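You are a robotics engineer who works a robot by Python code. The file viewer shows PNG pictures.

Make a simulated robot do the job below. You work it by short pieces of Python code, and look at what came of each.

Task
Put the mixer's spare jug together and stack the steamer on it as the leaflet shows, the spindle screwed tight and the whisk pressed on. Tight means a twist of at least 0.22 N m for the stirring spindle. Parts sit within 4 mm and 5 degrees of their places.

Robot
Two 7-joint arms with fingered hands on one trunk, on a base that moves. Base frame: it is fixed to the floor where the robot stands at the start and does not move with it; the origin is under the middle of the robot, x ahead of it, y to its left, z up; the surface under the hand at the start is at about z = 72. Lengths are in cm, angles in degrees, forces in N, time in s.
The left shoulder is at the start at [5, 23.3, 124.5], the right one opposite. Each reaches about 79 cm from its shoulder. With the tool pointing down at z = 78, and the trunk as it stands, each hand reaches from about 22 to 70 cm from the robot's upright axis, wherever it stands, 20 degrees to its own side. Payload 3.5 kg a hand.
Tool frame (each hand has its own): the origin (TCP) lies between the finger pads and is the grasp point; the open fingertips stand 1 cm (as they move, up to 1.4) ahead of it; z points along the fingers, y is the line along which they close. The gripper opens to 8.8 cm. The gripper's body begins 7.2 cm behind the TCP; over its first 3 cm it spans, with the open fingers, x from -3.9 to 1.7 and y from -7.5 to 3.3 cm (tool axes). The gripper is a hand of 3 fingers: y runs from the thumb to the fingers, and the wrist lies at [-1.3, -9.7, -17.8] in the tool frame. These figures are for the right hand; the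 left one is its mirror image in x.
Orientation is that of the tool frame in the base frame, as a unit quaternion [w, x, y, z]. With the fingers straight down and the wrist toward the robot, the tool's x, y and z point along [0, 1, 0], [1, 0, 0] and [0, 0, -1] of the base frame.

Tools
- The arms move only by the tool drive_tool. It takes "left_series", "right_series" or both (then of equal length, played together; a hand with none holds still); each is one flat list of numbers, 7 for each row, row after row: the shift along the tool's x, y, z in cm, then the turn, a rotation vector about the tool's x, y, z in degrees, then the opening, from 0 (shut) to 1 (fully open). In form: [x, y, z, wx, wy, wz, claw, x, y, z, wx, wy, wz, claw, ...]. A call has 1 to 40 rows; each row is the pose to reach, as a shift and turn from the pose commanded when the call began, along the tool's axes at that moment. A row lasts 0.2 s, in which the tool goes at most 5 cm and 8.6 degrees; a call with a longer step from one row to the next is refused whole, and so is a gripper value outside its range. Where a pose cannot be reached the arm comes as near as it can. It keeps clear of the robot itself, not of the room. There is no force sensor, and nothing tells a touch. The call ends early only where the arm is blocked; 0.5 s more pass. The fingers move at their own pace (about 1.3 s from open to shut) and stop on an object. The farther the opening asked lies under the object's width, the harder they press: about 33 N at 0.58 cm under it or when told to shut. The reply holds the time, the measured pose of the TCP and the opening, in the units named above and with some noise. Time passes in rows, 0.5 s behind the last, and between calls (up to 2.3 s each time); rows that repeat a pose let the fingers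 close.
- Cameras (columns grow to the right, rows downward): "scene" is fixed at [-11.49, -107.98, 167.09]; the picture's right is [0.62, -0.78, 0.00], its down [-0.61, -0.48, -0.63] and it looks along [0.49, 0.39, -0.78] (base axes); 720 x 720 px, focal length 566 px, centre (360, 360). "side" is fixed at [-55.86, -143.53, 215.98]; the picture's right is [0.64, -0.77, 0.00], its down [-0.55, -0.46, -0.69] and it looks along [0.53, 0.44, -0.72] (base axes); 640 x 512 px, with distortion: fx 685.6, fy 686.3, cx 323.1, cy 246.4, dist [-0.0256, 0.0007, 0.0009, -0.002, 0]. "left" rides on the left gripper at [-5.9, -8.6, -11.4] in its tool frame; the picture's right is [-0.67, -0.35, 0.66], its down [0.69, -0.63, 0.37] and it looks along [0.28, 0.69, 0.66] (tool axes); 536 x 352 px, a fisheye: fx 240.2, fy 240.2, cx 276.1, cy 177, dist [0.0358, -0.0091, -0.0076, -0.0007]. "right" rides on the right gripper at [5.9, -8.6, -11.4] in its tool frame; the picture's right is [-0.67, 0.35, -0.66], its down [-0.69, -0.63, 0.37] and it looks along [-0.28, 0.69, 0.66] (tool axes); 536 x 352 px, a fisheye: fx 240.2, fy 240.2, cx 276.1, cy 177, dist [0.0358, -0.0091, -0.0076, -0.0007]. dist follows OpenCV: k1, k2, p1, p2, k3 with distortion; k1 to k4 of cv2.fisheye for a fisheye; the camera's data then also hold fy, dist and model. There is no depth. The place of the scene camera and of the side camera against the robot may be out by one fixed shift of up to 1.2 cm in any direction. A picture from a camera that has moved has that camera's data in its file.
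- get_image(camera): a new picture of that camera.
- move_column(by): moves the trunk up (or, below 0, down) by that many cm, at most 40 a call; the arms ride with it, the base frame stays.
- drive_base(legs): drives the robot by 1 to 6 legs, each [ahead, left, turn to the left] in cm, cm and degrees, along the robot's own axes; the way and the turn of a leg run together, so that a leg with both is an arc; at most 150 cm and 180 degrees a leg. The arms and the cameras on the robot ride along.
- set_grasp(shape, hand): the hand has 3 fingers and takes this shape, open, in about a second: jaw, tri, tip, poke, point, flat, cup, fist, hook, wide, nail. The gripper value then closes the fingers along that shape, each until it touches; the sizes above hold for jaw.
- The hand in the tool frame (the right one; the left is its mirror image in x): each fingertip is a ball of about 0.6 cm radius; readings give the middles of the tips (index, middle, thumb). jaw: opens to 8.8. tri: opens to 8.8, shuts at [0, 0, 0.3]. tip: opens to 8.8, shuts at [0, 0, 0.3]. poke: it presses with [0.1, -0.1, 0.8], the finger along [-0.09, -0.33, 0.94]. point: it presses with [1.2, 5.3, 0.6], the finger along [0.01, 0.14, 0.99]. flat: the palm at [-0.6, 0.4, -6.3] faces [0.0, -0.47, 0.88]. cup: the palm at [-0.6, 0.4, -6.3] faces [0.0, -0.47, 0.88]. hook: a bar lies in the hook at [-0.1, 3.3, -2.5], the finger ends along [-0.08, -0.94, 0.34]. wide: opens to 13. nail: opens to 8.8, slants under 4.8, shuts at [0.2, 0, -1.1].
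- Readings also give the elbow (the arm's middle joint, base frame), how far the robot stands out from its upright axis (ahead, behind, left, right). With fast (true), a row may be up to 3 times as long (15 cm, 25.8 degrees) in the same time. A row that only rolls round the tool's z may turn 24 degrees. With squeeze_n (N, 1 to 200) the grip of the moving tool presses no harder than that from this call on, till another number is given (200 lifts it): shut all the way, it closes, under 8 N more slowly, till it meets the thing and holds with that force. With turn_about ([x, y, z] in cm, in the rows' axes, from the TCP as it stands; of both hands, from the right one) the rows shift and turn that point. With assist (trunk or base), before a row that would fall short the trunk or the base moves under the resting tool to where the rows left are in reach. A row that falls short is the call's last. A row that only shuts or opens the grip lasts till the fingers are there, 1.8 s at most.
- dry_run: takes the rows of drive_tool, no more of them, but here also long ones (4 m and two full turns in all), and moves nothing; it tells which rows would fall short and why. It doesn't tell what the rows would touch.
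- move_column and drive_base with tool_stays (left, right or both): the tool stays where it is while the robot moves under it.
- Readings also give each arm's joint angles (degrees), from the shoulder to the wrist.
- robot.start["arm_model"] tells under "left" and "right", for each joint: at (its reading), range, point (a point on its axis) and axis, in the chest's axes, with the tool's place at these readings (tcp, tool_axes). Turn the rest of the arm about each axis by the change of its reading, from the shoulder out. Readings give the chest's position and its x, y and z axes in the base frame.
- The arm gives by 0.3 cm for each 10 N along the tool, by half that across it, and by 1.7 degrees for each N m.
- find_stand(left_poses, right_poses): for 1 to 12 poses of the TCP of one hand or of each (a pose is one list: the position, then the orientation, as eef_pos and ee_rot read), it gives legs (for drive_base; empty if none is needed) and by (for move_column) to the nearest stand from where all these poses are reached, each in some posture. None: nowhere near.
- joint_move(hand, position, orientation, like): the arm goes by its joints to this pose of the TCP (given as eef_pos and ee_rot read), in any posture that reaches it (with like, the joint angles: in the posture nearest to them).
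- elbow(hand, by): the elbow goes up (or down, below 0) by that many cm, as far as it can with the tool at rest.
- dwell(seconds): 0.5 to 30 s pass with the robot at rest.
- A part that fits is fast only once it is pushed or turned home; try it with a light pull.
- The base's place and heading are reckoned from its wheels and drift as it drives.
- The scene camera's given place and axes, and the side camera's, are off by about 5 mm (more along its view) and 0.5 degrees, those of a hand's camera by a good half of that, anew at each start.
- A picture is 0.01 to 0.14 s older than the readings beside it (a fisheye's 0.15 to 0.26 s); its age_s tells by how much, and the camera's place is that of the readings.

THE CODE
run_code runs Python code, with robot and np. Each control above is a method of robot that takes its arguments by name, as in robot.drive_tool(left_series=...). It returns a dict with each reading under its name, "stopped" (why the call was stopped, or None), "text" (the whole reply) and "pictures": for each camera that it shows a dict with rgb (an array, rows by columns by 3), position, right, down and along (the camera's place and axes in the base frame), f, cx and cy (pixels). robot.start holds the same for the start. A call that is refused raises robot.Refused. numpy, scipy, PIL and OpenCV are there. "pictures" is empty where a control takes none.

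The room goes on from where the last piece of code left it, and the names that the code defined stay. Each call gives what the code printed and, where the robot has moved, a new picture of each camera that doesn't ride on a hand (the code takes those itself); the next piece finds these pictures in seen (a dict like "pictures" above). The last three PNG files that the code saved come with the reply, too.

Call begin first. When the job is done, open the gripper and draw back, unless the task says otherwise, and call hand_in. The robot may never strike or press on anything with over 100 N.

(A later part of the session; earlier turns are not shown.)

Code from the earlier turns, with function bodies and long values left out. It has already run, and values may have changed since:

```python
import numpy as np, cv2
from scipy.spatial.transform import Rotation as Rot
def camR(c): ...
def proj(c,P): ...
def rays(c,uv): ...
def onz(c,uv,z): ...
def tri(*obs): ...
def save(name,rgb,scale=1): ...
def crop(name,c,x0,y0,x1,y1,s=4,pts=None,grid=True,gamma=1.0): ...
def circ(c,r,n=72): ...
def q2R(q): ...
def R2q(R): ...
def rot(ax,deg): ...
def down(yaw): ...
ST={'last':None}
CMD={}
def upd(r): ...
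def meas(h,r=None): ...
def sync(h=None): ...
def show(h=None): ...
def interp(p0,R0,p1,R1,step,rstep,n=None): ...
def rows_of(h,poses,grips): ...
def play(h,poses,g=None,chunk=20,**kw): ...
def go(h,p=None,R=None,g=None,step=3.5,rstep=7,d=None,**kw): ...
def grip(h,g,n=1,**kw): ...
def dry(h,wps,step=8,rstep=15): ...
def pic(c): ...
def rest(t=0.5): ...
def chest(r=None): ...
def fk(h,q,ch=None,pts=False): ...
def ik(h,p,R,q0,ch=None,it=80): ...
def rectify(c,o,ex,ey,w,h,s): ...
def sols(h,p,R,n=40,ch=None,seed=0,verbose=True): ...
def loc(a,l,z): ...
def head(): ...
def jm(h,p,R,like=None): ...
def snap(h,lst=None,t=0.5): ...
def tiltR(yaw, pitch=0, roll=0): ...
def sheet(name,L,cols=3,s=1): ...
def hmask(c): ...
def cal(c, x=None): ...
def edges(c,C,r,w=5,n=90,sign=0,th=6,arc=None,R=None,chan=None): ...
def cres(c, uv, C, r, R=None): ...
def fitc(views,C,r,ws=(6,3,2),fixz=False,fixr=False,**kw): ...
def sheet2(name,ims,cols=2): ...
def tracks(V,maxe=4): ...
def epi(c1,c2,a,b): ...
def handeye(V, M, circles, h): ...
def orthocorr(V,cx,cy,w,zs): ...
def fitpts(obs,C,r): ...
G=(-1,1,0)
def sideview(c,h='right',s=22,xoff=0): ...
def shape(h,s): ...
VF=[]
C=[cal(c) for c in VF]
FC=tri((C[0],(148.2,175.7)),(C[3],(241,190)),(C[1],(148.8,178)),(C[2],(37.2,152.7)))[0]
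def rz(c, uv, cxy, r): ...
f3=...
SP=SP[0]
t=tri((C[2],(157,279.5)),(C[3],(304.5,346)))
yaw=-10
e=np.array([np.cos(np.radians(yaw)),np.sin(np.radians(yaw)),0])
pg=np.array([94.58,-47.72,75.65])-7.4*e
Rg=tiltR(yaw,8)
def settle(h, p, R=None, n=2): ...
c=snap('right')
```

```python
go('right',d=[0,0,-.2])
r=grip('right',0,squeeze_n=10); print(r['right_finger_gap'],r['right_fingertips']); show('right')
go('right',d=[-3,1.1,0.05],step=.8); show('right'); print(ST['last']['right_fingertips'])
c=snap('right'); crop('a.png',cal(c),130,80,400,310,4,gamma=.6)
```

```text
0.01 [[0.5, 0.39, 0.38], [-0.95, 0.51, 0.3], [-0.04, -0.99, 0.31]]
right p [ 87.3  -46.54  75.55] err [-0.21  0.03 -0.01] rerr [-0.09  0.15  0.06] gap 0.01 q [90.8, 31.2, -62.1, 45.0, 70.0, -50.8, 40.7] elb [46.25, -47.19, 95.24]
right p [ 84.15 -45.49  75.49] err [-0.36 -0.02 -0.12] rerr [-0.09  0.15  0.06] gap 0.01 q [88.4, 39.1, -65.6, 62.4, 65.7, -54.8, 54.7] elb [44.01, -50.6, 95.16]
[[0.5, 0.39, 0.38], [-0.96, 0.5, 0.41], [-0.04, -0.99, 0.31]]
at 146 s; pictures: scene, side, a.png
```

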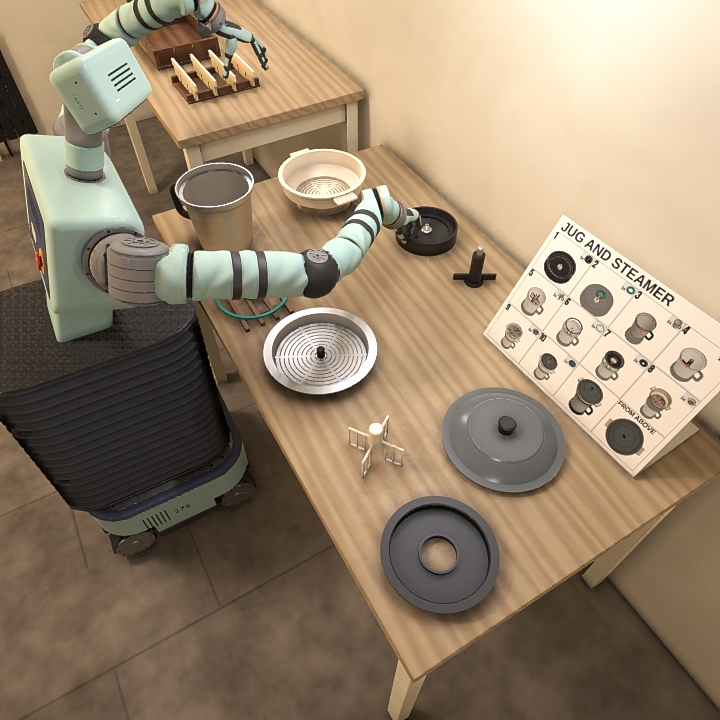

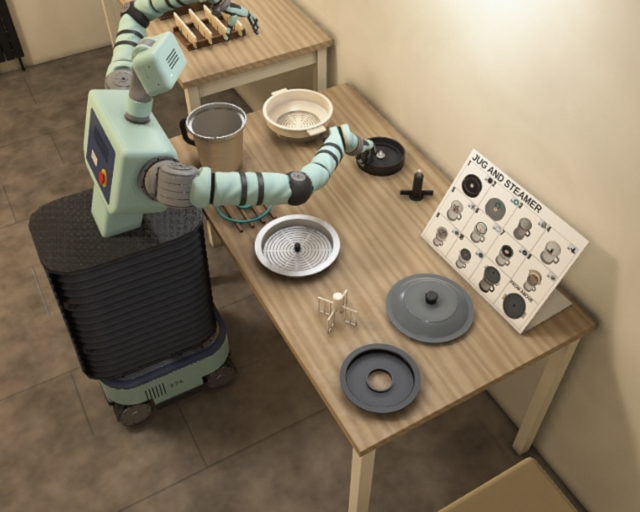

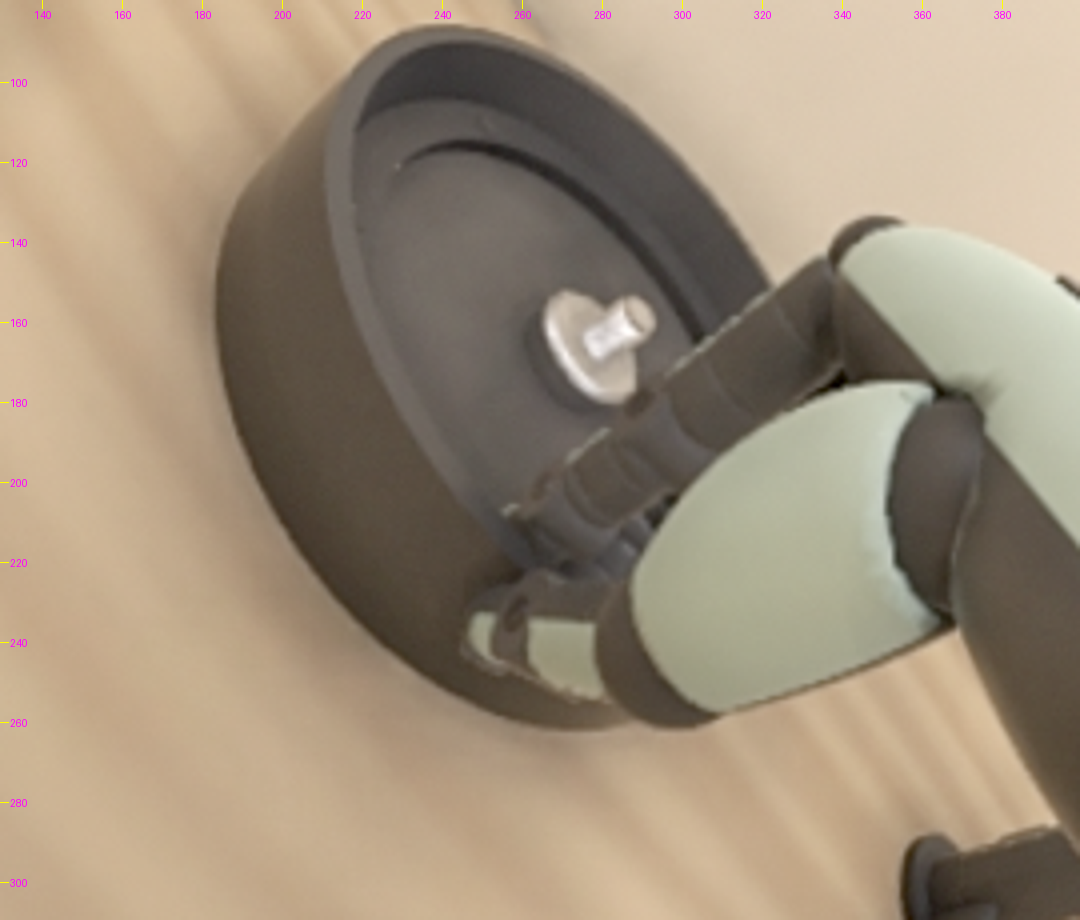

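```python
tgt=np.array([67,-37,0])-7.4*e; cp=CMD['right'][0]
go('right',[tgt[0]+.2,tgt[1],cp[2]],step=1.2); show('right'); print(ST['last']['right_fingertips'])
grip('right',.3); print(ST['last']['right_finger_gap'],ST['last']['right_fingertips'])
go('right',d=[0,0,6],step=1.5)
grip('right',.7)
VF2=[]
go('right',[62,-42,88],tiltR(-20,0)); snap('right',VF2); show('right')
save('a.png',VF2[-1]['rgb'],2)
```

```text
right p [ 59.58 -35.71  75.67] err [-0.33  0.01  0.06] rerr [-0.02  0.07  0.07] gap 0.01 q [72.2, 62.6, -66.6, 134.4, 53.9, -92.4, 107.9] elb [32.17, -59.1, 94.15]
[[0.5, 0.39, 0.38], [-0.96, 0.5, 0.41], [0.06, -0.87, 0.28]]
2.48 [[0.51, 1.93, 0.37], [-0.96, 1.92, 0.41], [0.08, -2.05, 0.28]]
right p [ 61.85 -42.04  87.94] err [-0.15 -0.04 -0.06] rerr [-0.07  0.09  0.21] gap 6.49 q [90.0, 71.9, -57.7, 125.0, 91.7, -99.3, 102.5] elb [31.82, -59.99, 103.82]
at 158 s; pictures: scene, side, a.png
```

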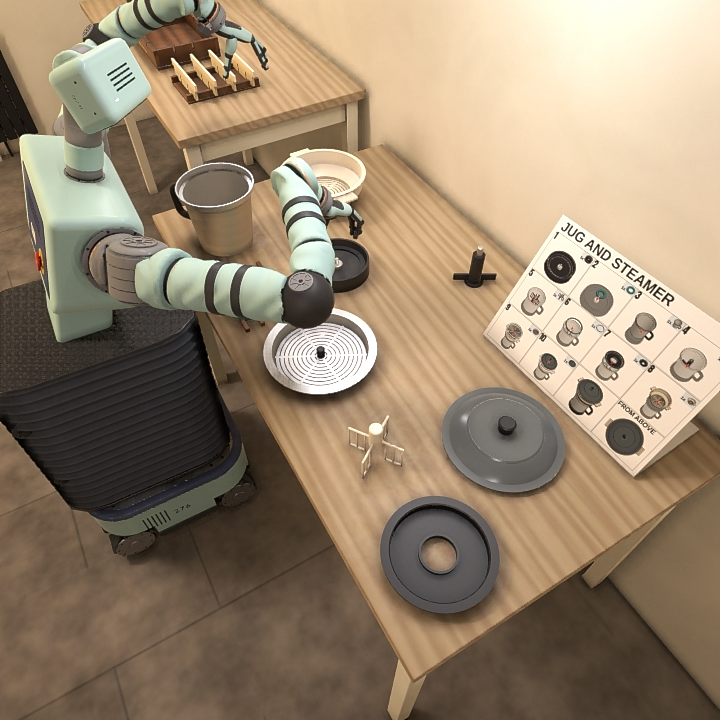

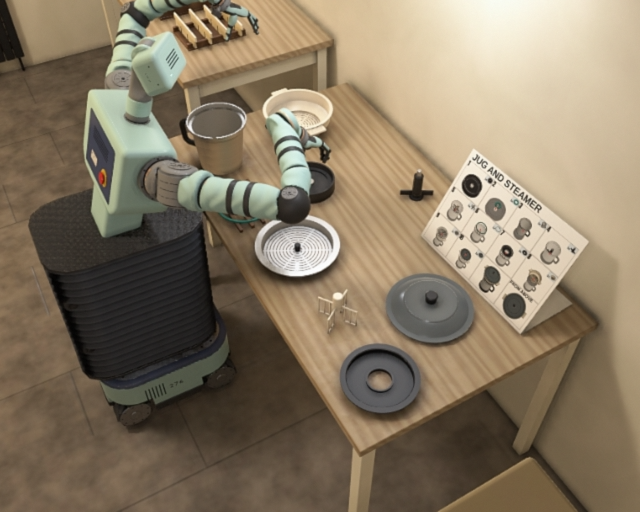

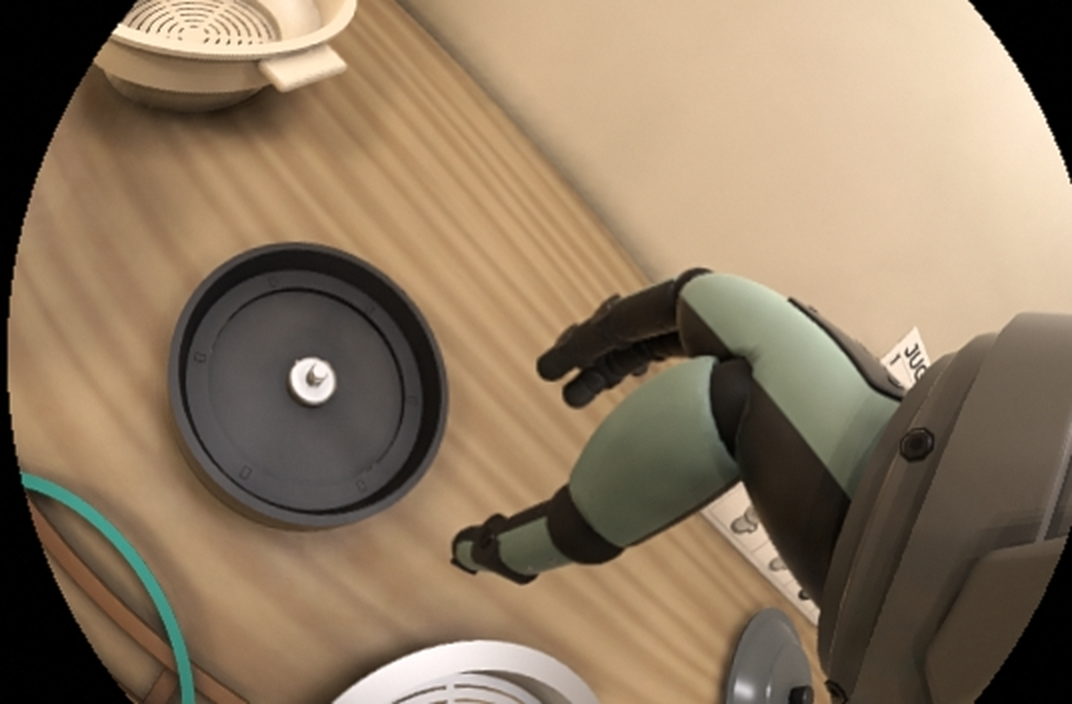

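```python
shape('right','tri'); grip('right',.62)
SP=np.array([84.45,-65.13,79.2])
Rs=tiltR(-22,15)
dry('right',[([76,-61,88],Rs),(SP+[-1,0.4,6.5],Rs),(SP,Rs)])
q,err=ik('right',SP,Rs,ST['last']['right_joint angles']); print(q,err)
```

```text
6 rows: every row is in reach
right fingertips at the last pose, as now bent (base frame): [[87.5, -65.7, 79.7], [87.1, -67.0, 79.7], [81.4, -64.0, 78.0]]
[ 89.23  38.8  -51.54  29.03  73.51 -41.23  20.99] 0.012084273406625672
at 160 s; pictures: scene, side
```

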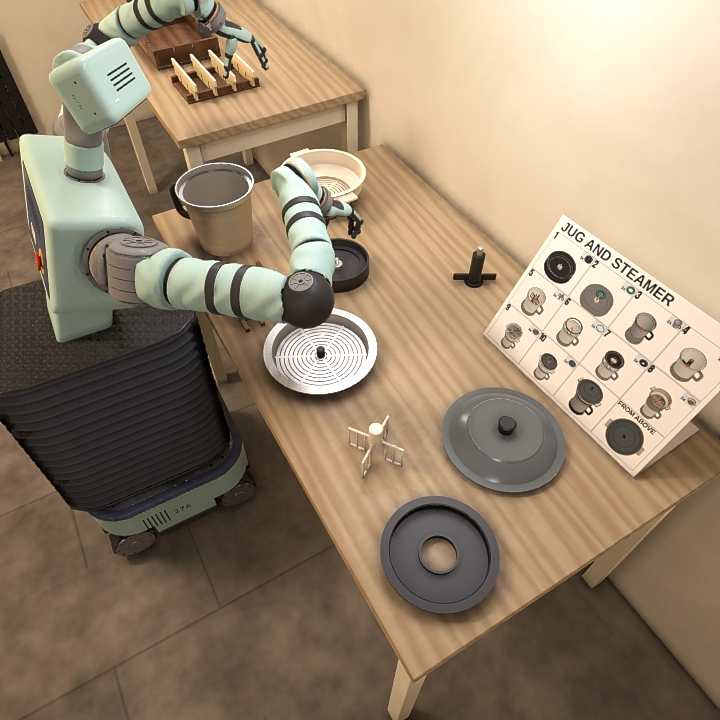

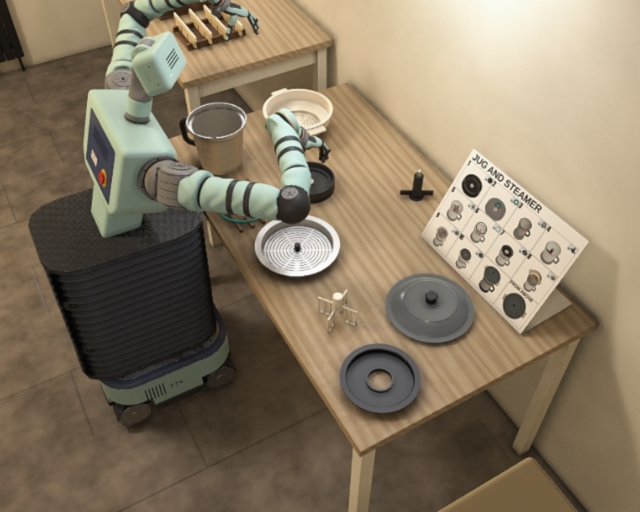

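```python
go('right',[76,-61,88],Rs); go('right',SP+[0,0,6.0],Rs); settle('right',SP+[0,0,6.0],Rs); show('right')
go('right',d=[0,0,-6],step=1.5); settle('right',SP,n=1); show('right')
c=snap('right'); crop('a.png',cal(c),170,130,390,330,4,gamma=.6,pts=[[84.45,-65.13,82.6]]); print(ST['last']['right_fingertips'])
```

```text
right p [ 84.42 -65.12  85.26] err [-0.15  0.08 -0.07] rerr [0.05 0.06 0.16] gap 5.5 q [92.6, 43.7, -50.9, 37.2, 74.0, -50.6, 27.9] elb [43.36, -52.22, 99.05]
right p [ 84.29 -65.26  79.36] err [-0.32 -0.08 -0.01] rerr [0.08 0.22 0.16] gap 5.5 q [88.4, 40.1, -50.7, 32.6, 71.5, -42.8, 24.0] elb [43.26, -51.34, 96.4]
[[0.72, 3.31, 0.33], [-0.7, 3.38, 0.34], [-0.04, -3.38, 0.31]]
at 169 s; pictures: scene, side, a.png
```

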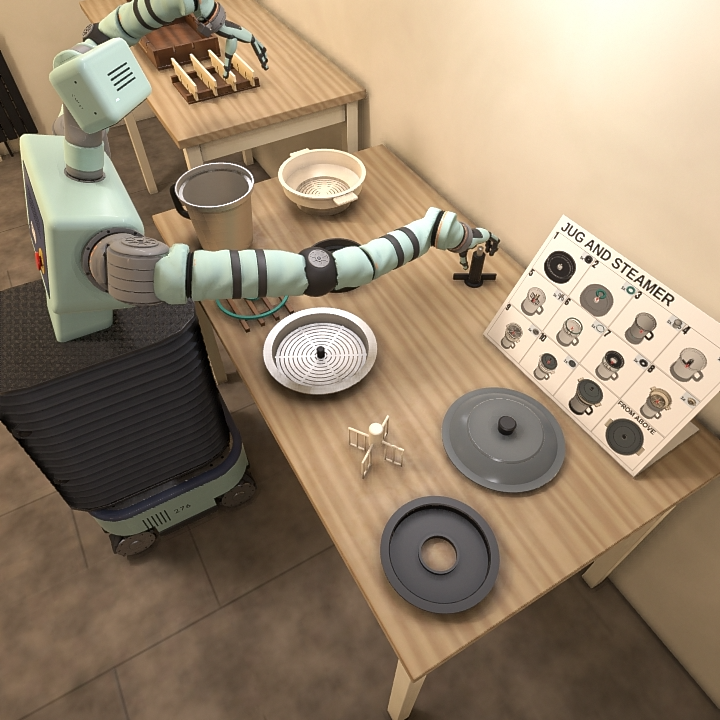

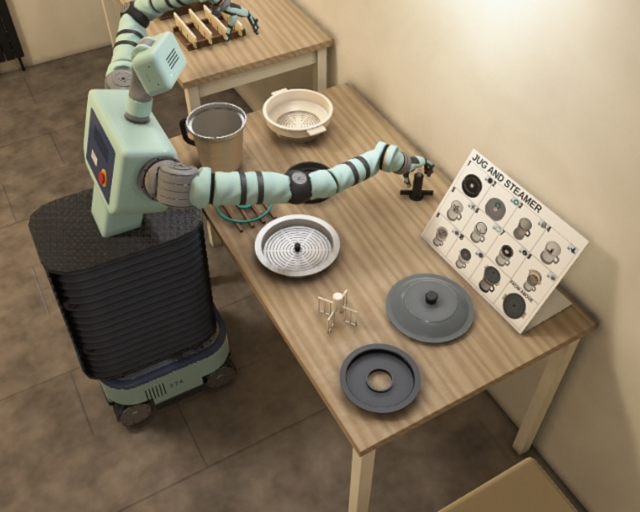

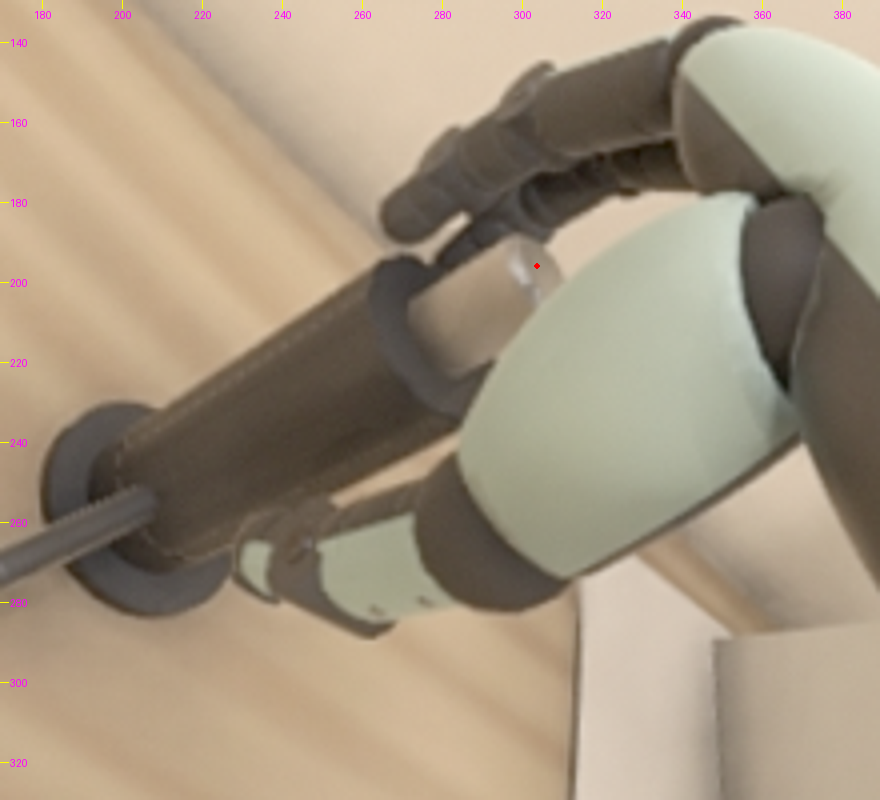

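```python
go('right',d=[.1,.1,-.1])
r=grip('right',0,squeeze_n=12); print(r['right_finger_gap'],r['right_fingertips']); show('right')
c1=snap('right')
go('right',d=[0,0,2],step=.7); show('right'); c2=snap('right'); print(ST['last']['right_fingertips'])
def intool(c,P,ref):  # a point fixed in the tool at view ref, carried to view c
    return c['tp']+(np.atleast_2d(P)-ref['tp'])@ref['tR']@c['tR'].T
sheet2('a.png',[crop(None,cal(k),150,130,350,330,3.5,gamma=.6,pts=[intool(k,[84.45,-65.13,82.6],c1),intool(k,circ([84.45,-65.13,72.26],2.24,24),c1)]) for k in (c1,c2)])
```

```text
2.4 [[0.76, 1.51, 0.28], [-0.77, 1.76, 0.23], [-0.02, -2.0, 0.13]]
right p [ 84.46 -65.11  79.09] err [-0.25 -0.03 -0.18] rerr [-0.01  0.15  0.15] gap 2.4 q [88.6, 39.7, -50.8, 31.9, 71.5, -42.6, 23.7] elb [43.6, -51.11, 96.31]
right p [ 84.41 -64.96  81.22] err [-0.3   0.12 -0.05] rerr [-0.01  0.15  0.15] gap 2.2 q [89.4, 41.5, -50.3, 35.2, 71.4, -45.9, 26.2] elb [43.46, -51.5, 97.11]
[[0.76, 1.51, 0.28], [-0.73, 1.63, 0.38], [-0.02, -2.0, 0.13]]
at 174 s; pictures: scene, side, a.png
```

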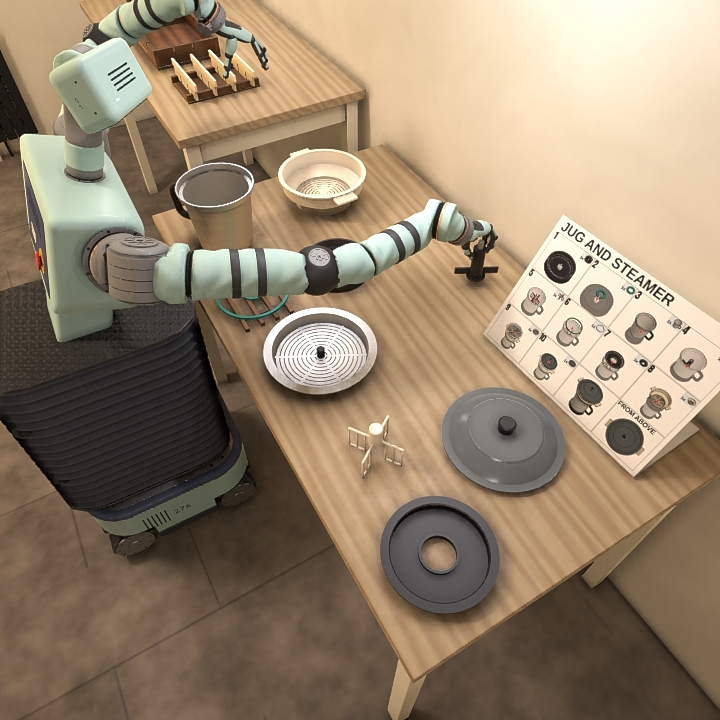

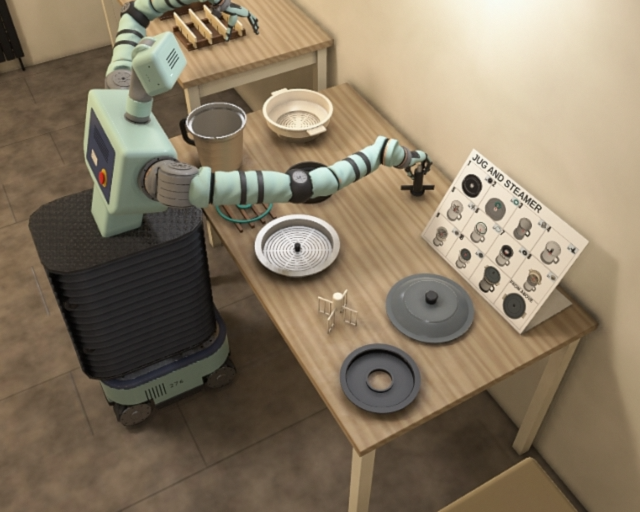

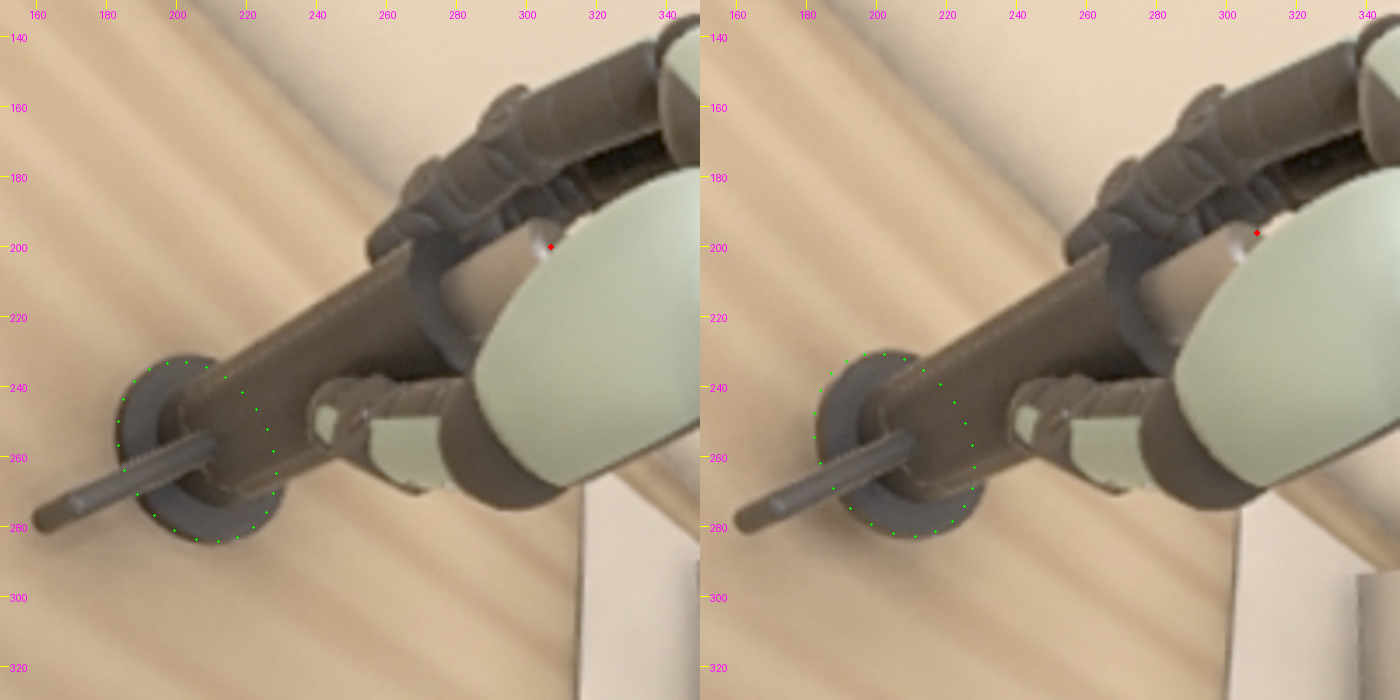

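```python
go('right',[66.2,-61,81.3],step=1.5); show('right')
settle('right',[66,-61,80.1],Rs)
go('right',d=[0,0,-1.05],step=.4); show('right'); c3=snap('right')
grip('right',.6); print(ST['last']['right_finger_gap'])
go('right',d=[0,0,7],step=1.5); c4=snap('right')
sheet2('a.png',[crop(None,cal(k),100,130,350,352,3,gamma=.6,pts=[intool(c3,[84.45,-65.13,82.6],c1),intool(c3,circ([84.45,-65.13,72.26],2.24,24),c1)]) for k in (c3,c4)])
SP2=intool(c3,[84.45,-65.13,82.6],c1)[0]; print(SP2)
```

```text
right p [ 65.92 -60.93  81.4 ] err [-0.28  0.07  0.1 ] rerr [0.14 0.12 0.17] gap 2.21 q [64.4, 80.4, -48.8, 104.8, 59.1, -56.4, 71.5] elb [24.16, -62.03, 98.96]
right p [ 65.89 -61.1   79.29] err [-0.27  0.04  0.35] rerr [-0.16 -0.12 -0.1 ] gap 2.26 q [61.9, 78.4, -48.9, 103.6, 54.4, -54.9, 73.0] elb [23.95, -61.85, 97.65]
5.11
[ 65.84 -61.08  82.77]
at 184 s; pictures: scene, side, a.png
```

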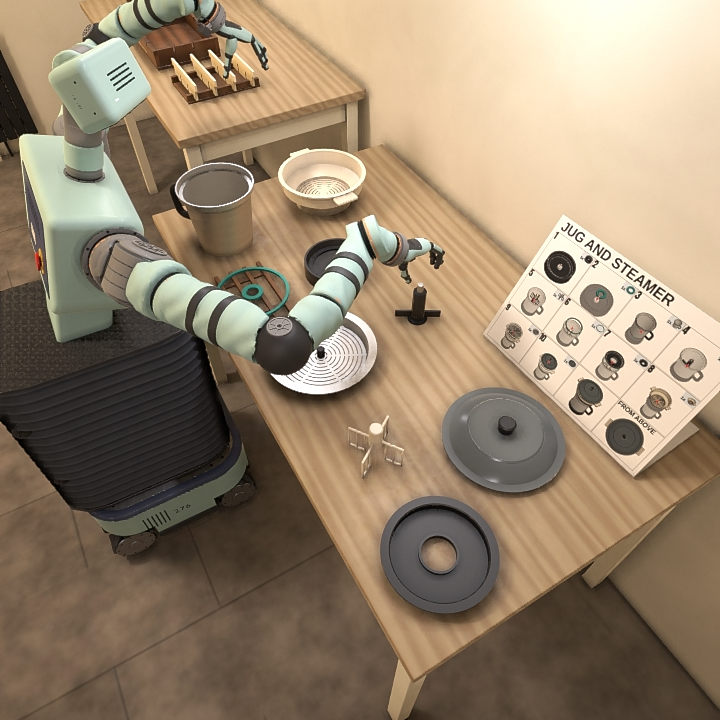

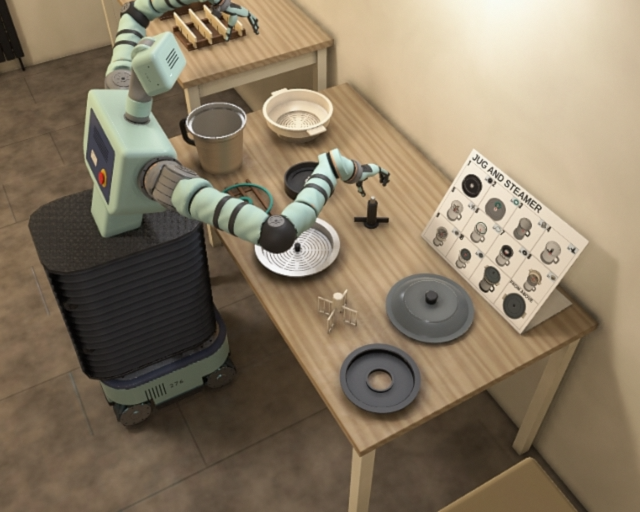

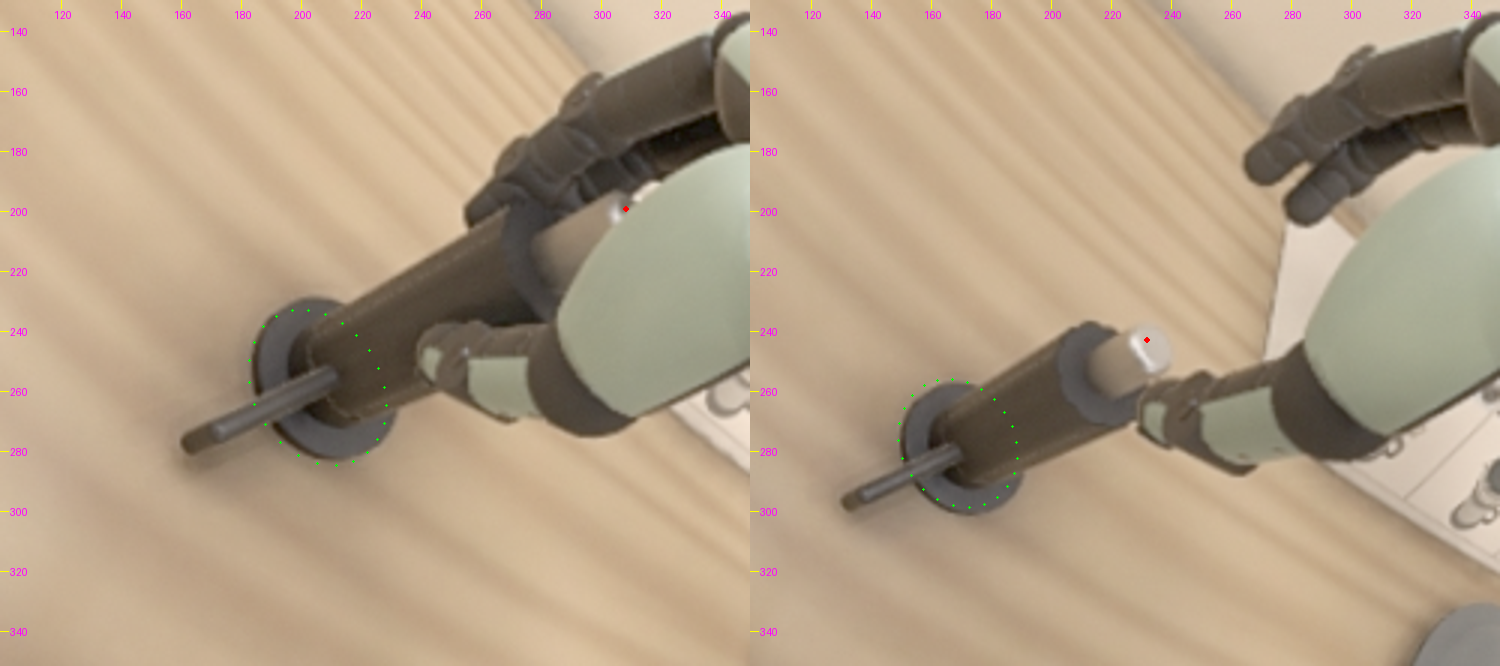

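```python
go('right',[62,-48,94],tiltR(-23,0))
r=upd(robot.move_column(by=14,tool_stays='both')); print(r['chest position']); 
shape('right','tri'); grip('right',.75)
VS=[]
for p,R in [([68,-44,86],tiltR(-23,0)),([59,-40,86],tiltR(0,5)),([53,-36,85],tiltR(-10,0)),([47.5,-26.8,81],tiltR(-23,0))]:
    go('right',p,R); snap('right',VS); show('right')
sheet('a.png',VS,2,1.3)
```

```text
[18.96, -5.8, 116.59]
right p [ 67.89 -43.77  85.79] err [-0.11  0.23 -0.21] rerr [ 0.03  0.16 -0.  ] gap 6.64 q [66.8, 46.0, -66.1, 86.8, 61.4, -73.6, 84.2] elb [32.42, -53.03, 108.19]
right p [ 58.87 -39.96  85.76] err [-0.13  0.04 -0.24] rerr [-0.25  0.06  0.07] gap 6.64 q [57.4, 60.9, -67.1, 112.4, 51.4, -59.0, 72.0] elb [24.56, -57.36, 109.29]
right p [ 52.67 -35.79  84.86] err [-0.33  0.21 -0.14] rerr [-0.07  0.09  0.02] gap 6.64 q [53.2, 58.6, -67.1, 125.6, 52.4, -83.3, 96.2] elb [23.88, -56.9, 106.81]
right p [ 47.42 -26.51  80.76] err [-0.08  0.29 -0.24] rerr [-0.06  0.1  -0.  ] gap 6.64 q [43.5, 38.7, -72.5, 129.6, 48.8, -119.3, 128.7] elb [25.76, -49.82, 97.73]
at 198 s; pictures: scene, side, a.png
```

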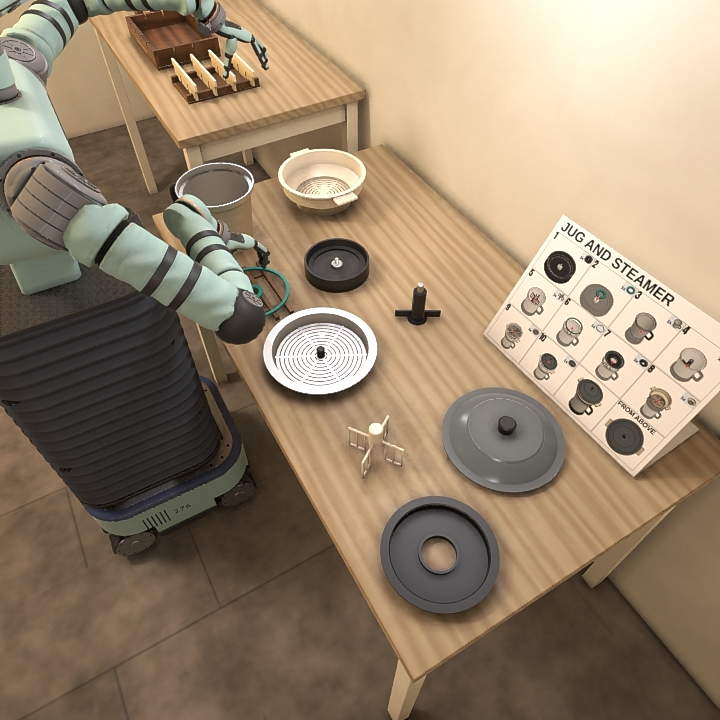

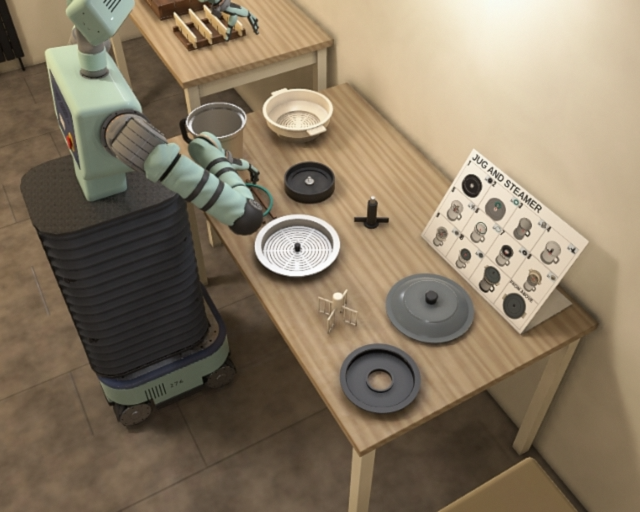

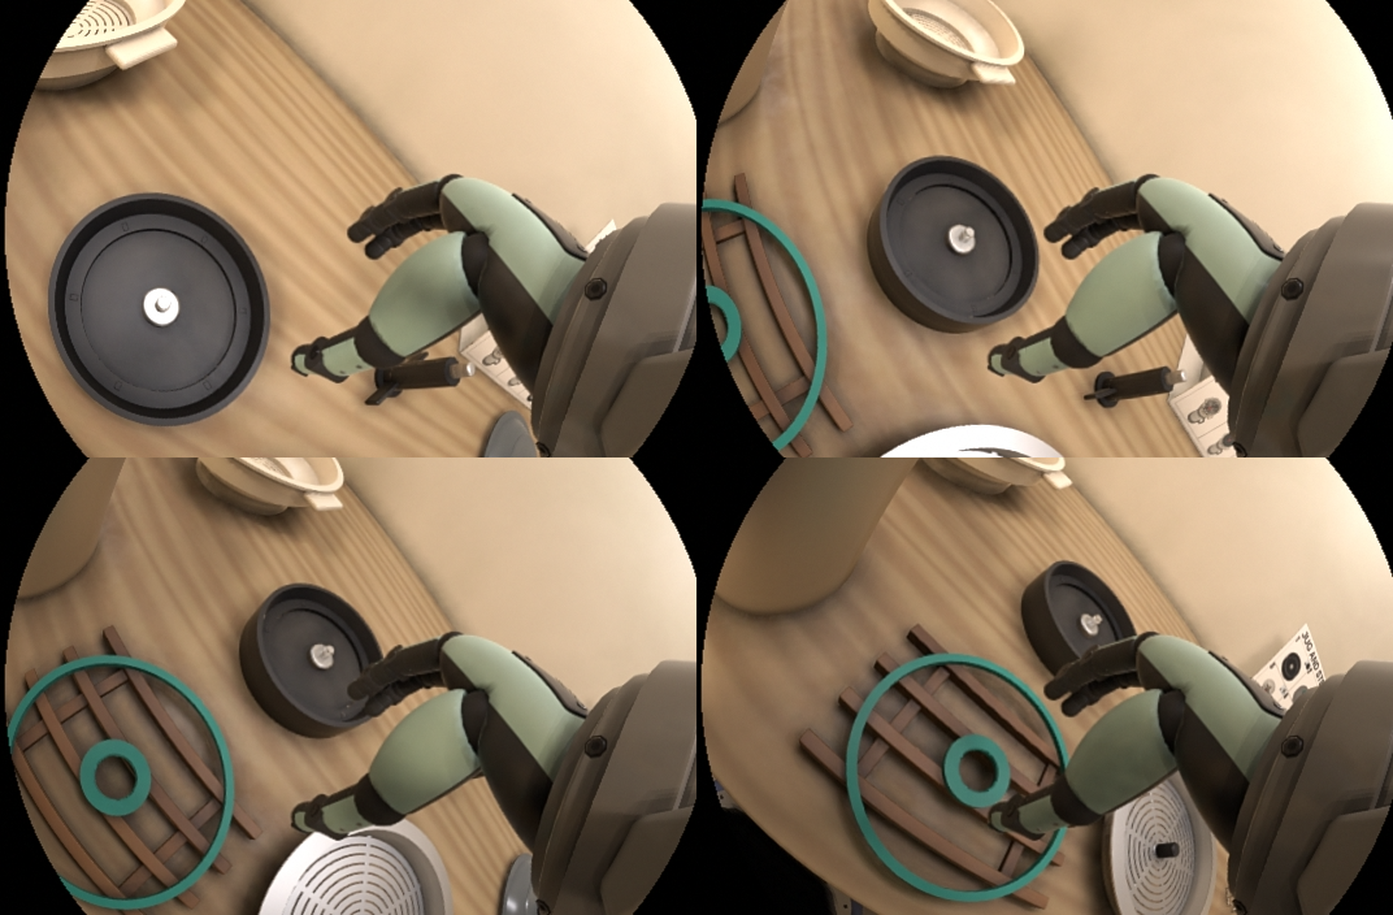

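```python
C=[cal(c) for c in VS]
sms=fitc(VS[1:],[47.55,-26.8,73.75],2.52,ws=(4,3,2),sign=-1,chan=G)
smi=fitc(VS[1:],sms[:3],1.4,ws=(3,2),sign=1,chan=G)
bigs=fitc(VS[1:],[47.55,-26.8,73.75],8.68,ws=(4,3,2),sign=-1,chan=G)
X=tri((C[0],(124,234)),(C[1],(204,184)),(C[2],(248,152))); print(X)
boss=fitc([VS[0],VF2[0],VS[1]],X[0],1.33,ws=(3,2),sign=-1)
ft=fitc([VS[0],VF2[0]],[boss[0],boss[1],76.1],7.7,ws=(3,2),sign=1,fixz=True)
sheet2('a.png',[crop(None,C[3],170,195,260,285,7,gamma=.7,pts=[circ(sms[:3],2.52,24)]),crop(None,C[2],45,200,135,290,7,gamma=.7),crop(None,C[0],100,210,150,260,12,pts=[circ(boss[:3],boss[3],24),[boss[0],boss[1],76.1]]),crop(None,C[1],180,160,230,210,12,pts=[circ(boss[:3],boss[3],24),[boss[0],boss[1],76.1]])])
im=rectify(C[3],[sms[0]-12,sms[1]+12,73.1],[1,0,0],[0,-1,0],24,24,35); save('b.png',im)
```

```text
circle [ 47.48 -26.82  73.74   2.53] n [27, 90, 70] med 0.24
circle [ 47.51 -26.85  73.57   1.46] n [3, 90, 90] med 0.39
circle [ 47.57 -26.78  73.82   8.64] n [39, 65, 73] med 0.4
(array([ 66.8 , -36.66,  74.65]), [0.05, 0.06, 0.06])
circle [ 66.71 -36.57  74.77   1.27] n [90, 90, 90] med 0.28
circle [ 66.71 -36.59  76.1    7.86] n [90, 72] med 0.24
at 198 s; pictures: a.png, b.png
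```

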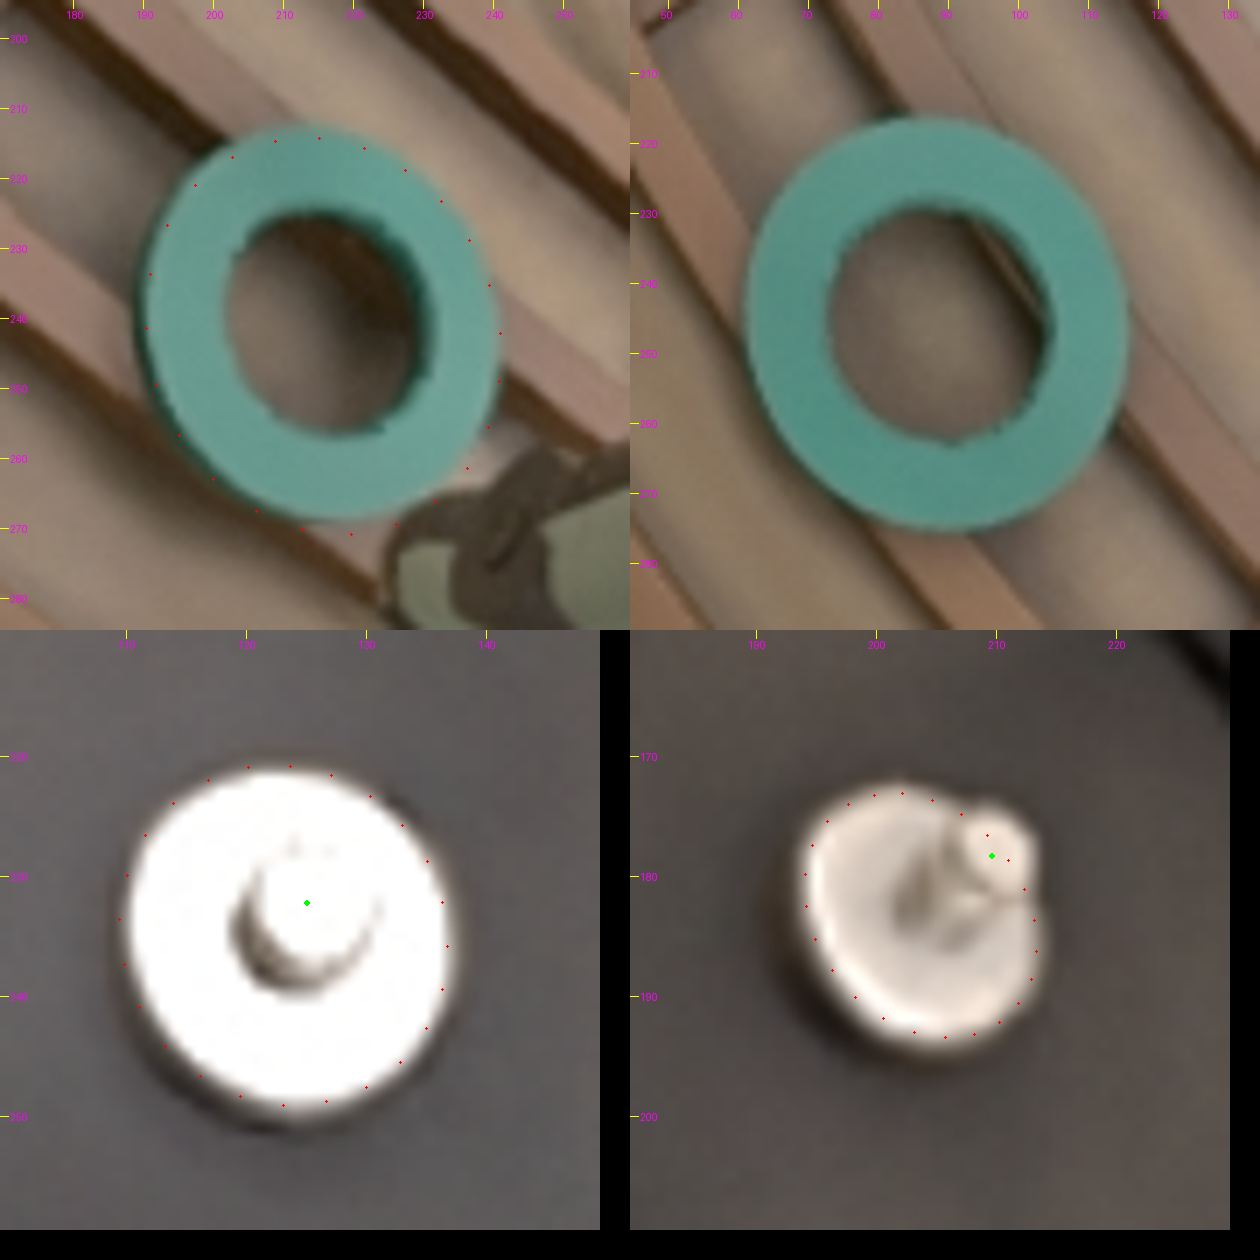

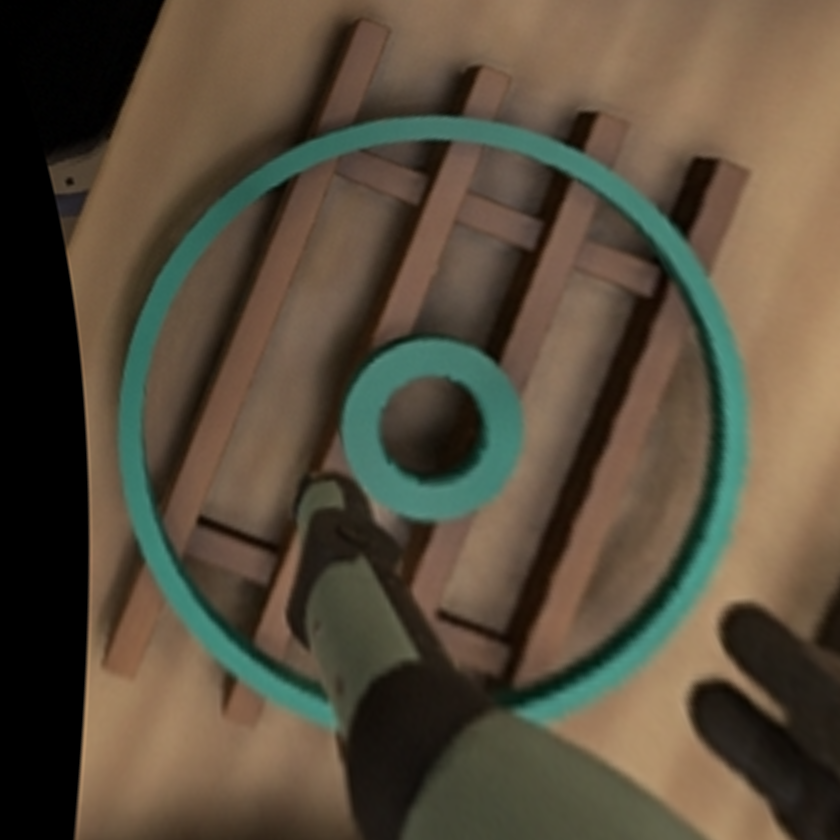

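```python
Ps=[];Rs_=[];Cs=[];Q=[]
p0,R0=meas('right')
for i in range(10):
    r=rest(); p,R=meas('right'); c=pic('right'); Ps.append(p); Rs_.append(np.degrees(Rot.from_matrix(R@R0.T).as_rotvec())); Cs.append(np.r_[c['position'],c['along']*57.3]); Q.append(r['right_joint angles'])
print(np.array(Ps)); print(np.array(Rs_)); print(np.array(Cs)); print(np.array(Q)); print(r['right_ee_rot'])
```

```text
[[ 47.42 -26.52  80.76]
 [ 47.42 -26.52  80.76]
 [ 47.42 -26.52  80.76]
 [ 47.42 -26.52  80.76]
 [ 47.42 -26.52  80.76]
 [ 47.42 -26.52  80.76]
 [ 47.42 -26.52  80.76]
 [ 47.42 -26.52  80.76]
 [ 47.42 -26.52  80.76]
 [ 47.42 -26.52  80.76]]
[[0. 0. 0.]
 [0. 0. 0.]
 [0. 0. 0.]
 [0. 0. 0.]
 [0. 0. 0.]
 [0. 0. 0.]
 [0. 0. 0.]
 [0. 0. 0.]
 [0. 0. 0.]
 [0. 0. 0.]]
[[ 41.92 -17.7   92.13  30.25 -30.59 -37.85]
 [ 41.92 -17.7   92.13  30.25 -30.59 -37.85]
 [ 41.92 -17.7   92.13  30.25 -30.59 -37.85]
 [ 41.92 -17.7   92.13  30.25 -30.59 -37.85]
 [ 41.92 -17.7   92.13  30.25 -30.59 -37.85]
 [ 41.92 -17.7   92.13  30.25 -30.59 -37.85]
 [ 41.92 -17.7   92.13  30.25 -30.59 -37.85]
 [ 41.92 -17.7   92.13  30.25 -30.59 -37.85]
 [ 41.92 -17.7   92.13  30.25 -30.59 -37.85]
 [ 41.92 -17.7   92.13  30.25 -30.59 -37.85]]
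[[  43.5   38.7  -72.5  129.6   48.8 -119.3  128.7]
 [  43.5   38.7  -72.5  129.6   48.8 -119.3  128.7]
 [  43.5   38.7  -72.5  129.6   48.8 -119.3  128.7]
 [  43.5   38.7  -72.5  129.6   48.8 -119.3  128.7]
 [  43.5   38.7  -72.5  129.6   48.8 -119.3  128.7]
 [  43.5   38.7  -72.5  129.6   48.8 -119.3  128.7]
 [  43.5   38.7  -72.5  129.6   48.8 -119.3  128.7]
 [  43.5   38.7  -72.5  129.6   48.8 -119.3  128.7]
 [  43.5   38.7  -72.5  129.6   48.8 -119.3  128.7]
 [  43.5   38.7  -72.5  129.6   48.8 -119.3  128.7]]
[0.0, 0.834, 0.552, -0.001]
at 203 s; pictures: scene, side
```

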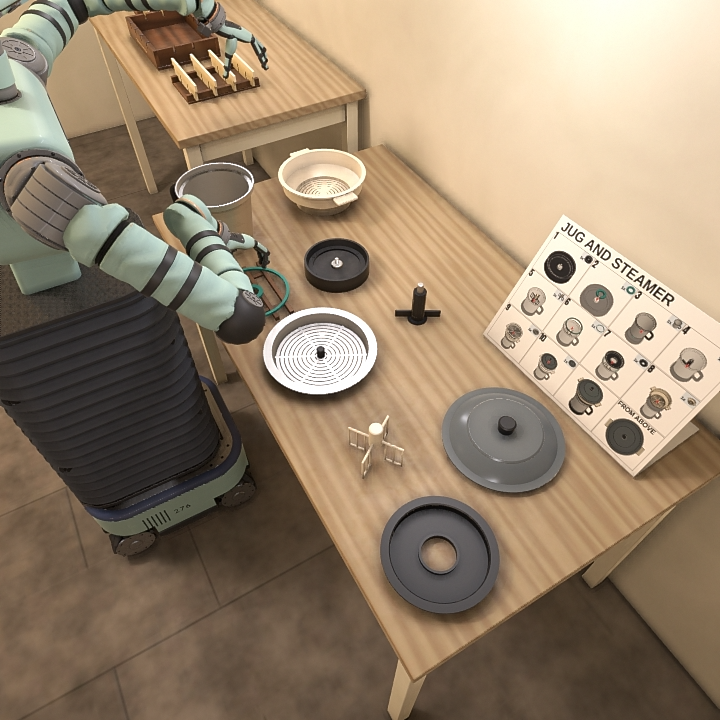

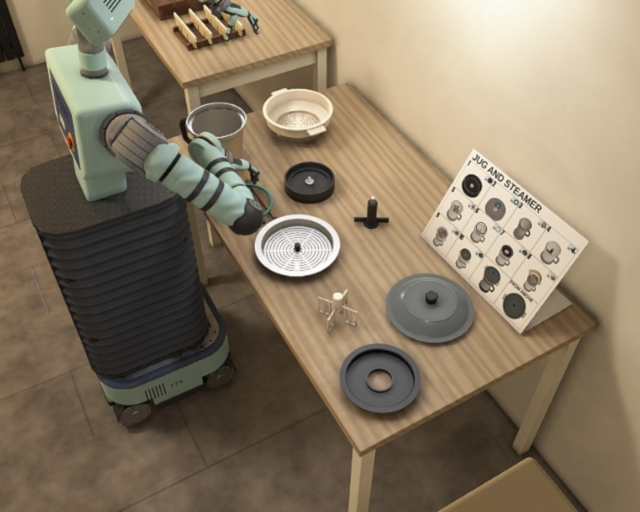

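```python
Rg=tiltR(-22,0); pg=np.array([47.52,-26.78,73.88])
go('right',pg+[0.15,-.2,2.2],Rg,step=1.5); settle('right',pg+[0,0,2],Rg); c=snap('right')
x=fitc([c],sms[:3],2.53,ws=(4,3,2),sign=-1,chan=G,fixz=True,fixr=True); print(x[:3]-c['tp'])
go('right',d=[0,0,-2],step=.7); show('right'); c=snap('right'); print(ST['last']['right_fingertips'])
def tips(h):
    p,R=meas(h); return p+np.array(ST['last'][h+'_fingertips'])@R.T
print(tips('right'))
crop('a.png',cal(c),170,130,350,310,5,pts=[circ(sms[:3],2.53,36),tips('right')])
```

```text
circle [ 47.61 -26.78  73.74   2.53] n [59] med 0.1
[ 0.19  0.05 -2.18]
right p [ 47.43 -26.8   73.89] err [-0.16  0.35 -0.16] rerr [ 0.03  0.16 -0.11] gap 6.64 q [42.6, 38.7, -81.0, 119.2, 34.3, -102.1, 125.0] elb [25.29, -49.85, 97.05]
[[0.7, 3.9, 0.29], [-0.66, 3.84, 0.41], [0.01, -3.95, 0.29]]
[[ 51.32 -27.64  73.58]
 [ 50.76 -28.88  73.46]
 [ 43.78 -25.37  73.58]]
at 209 s; pictures: scene, side, a.png
```

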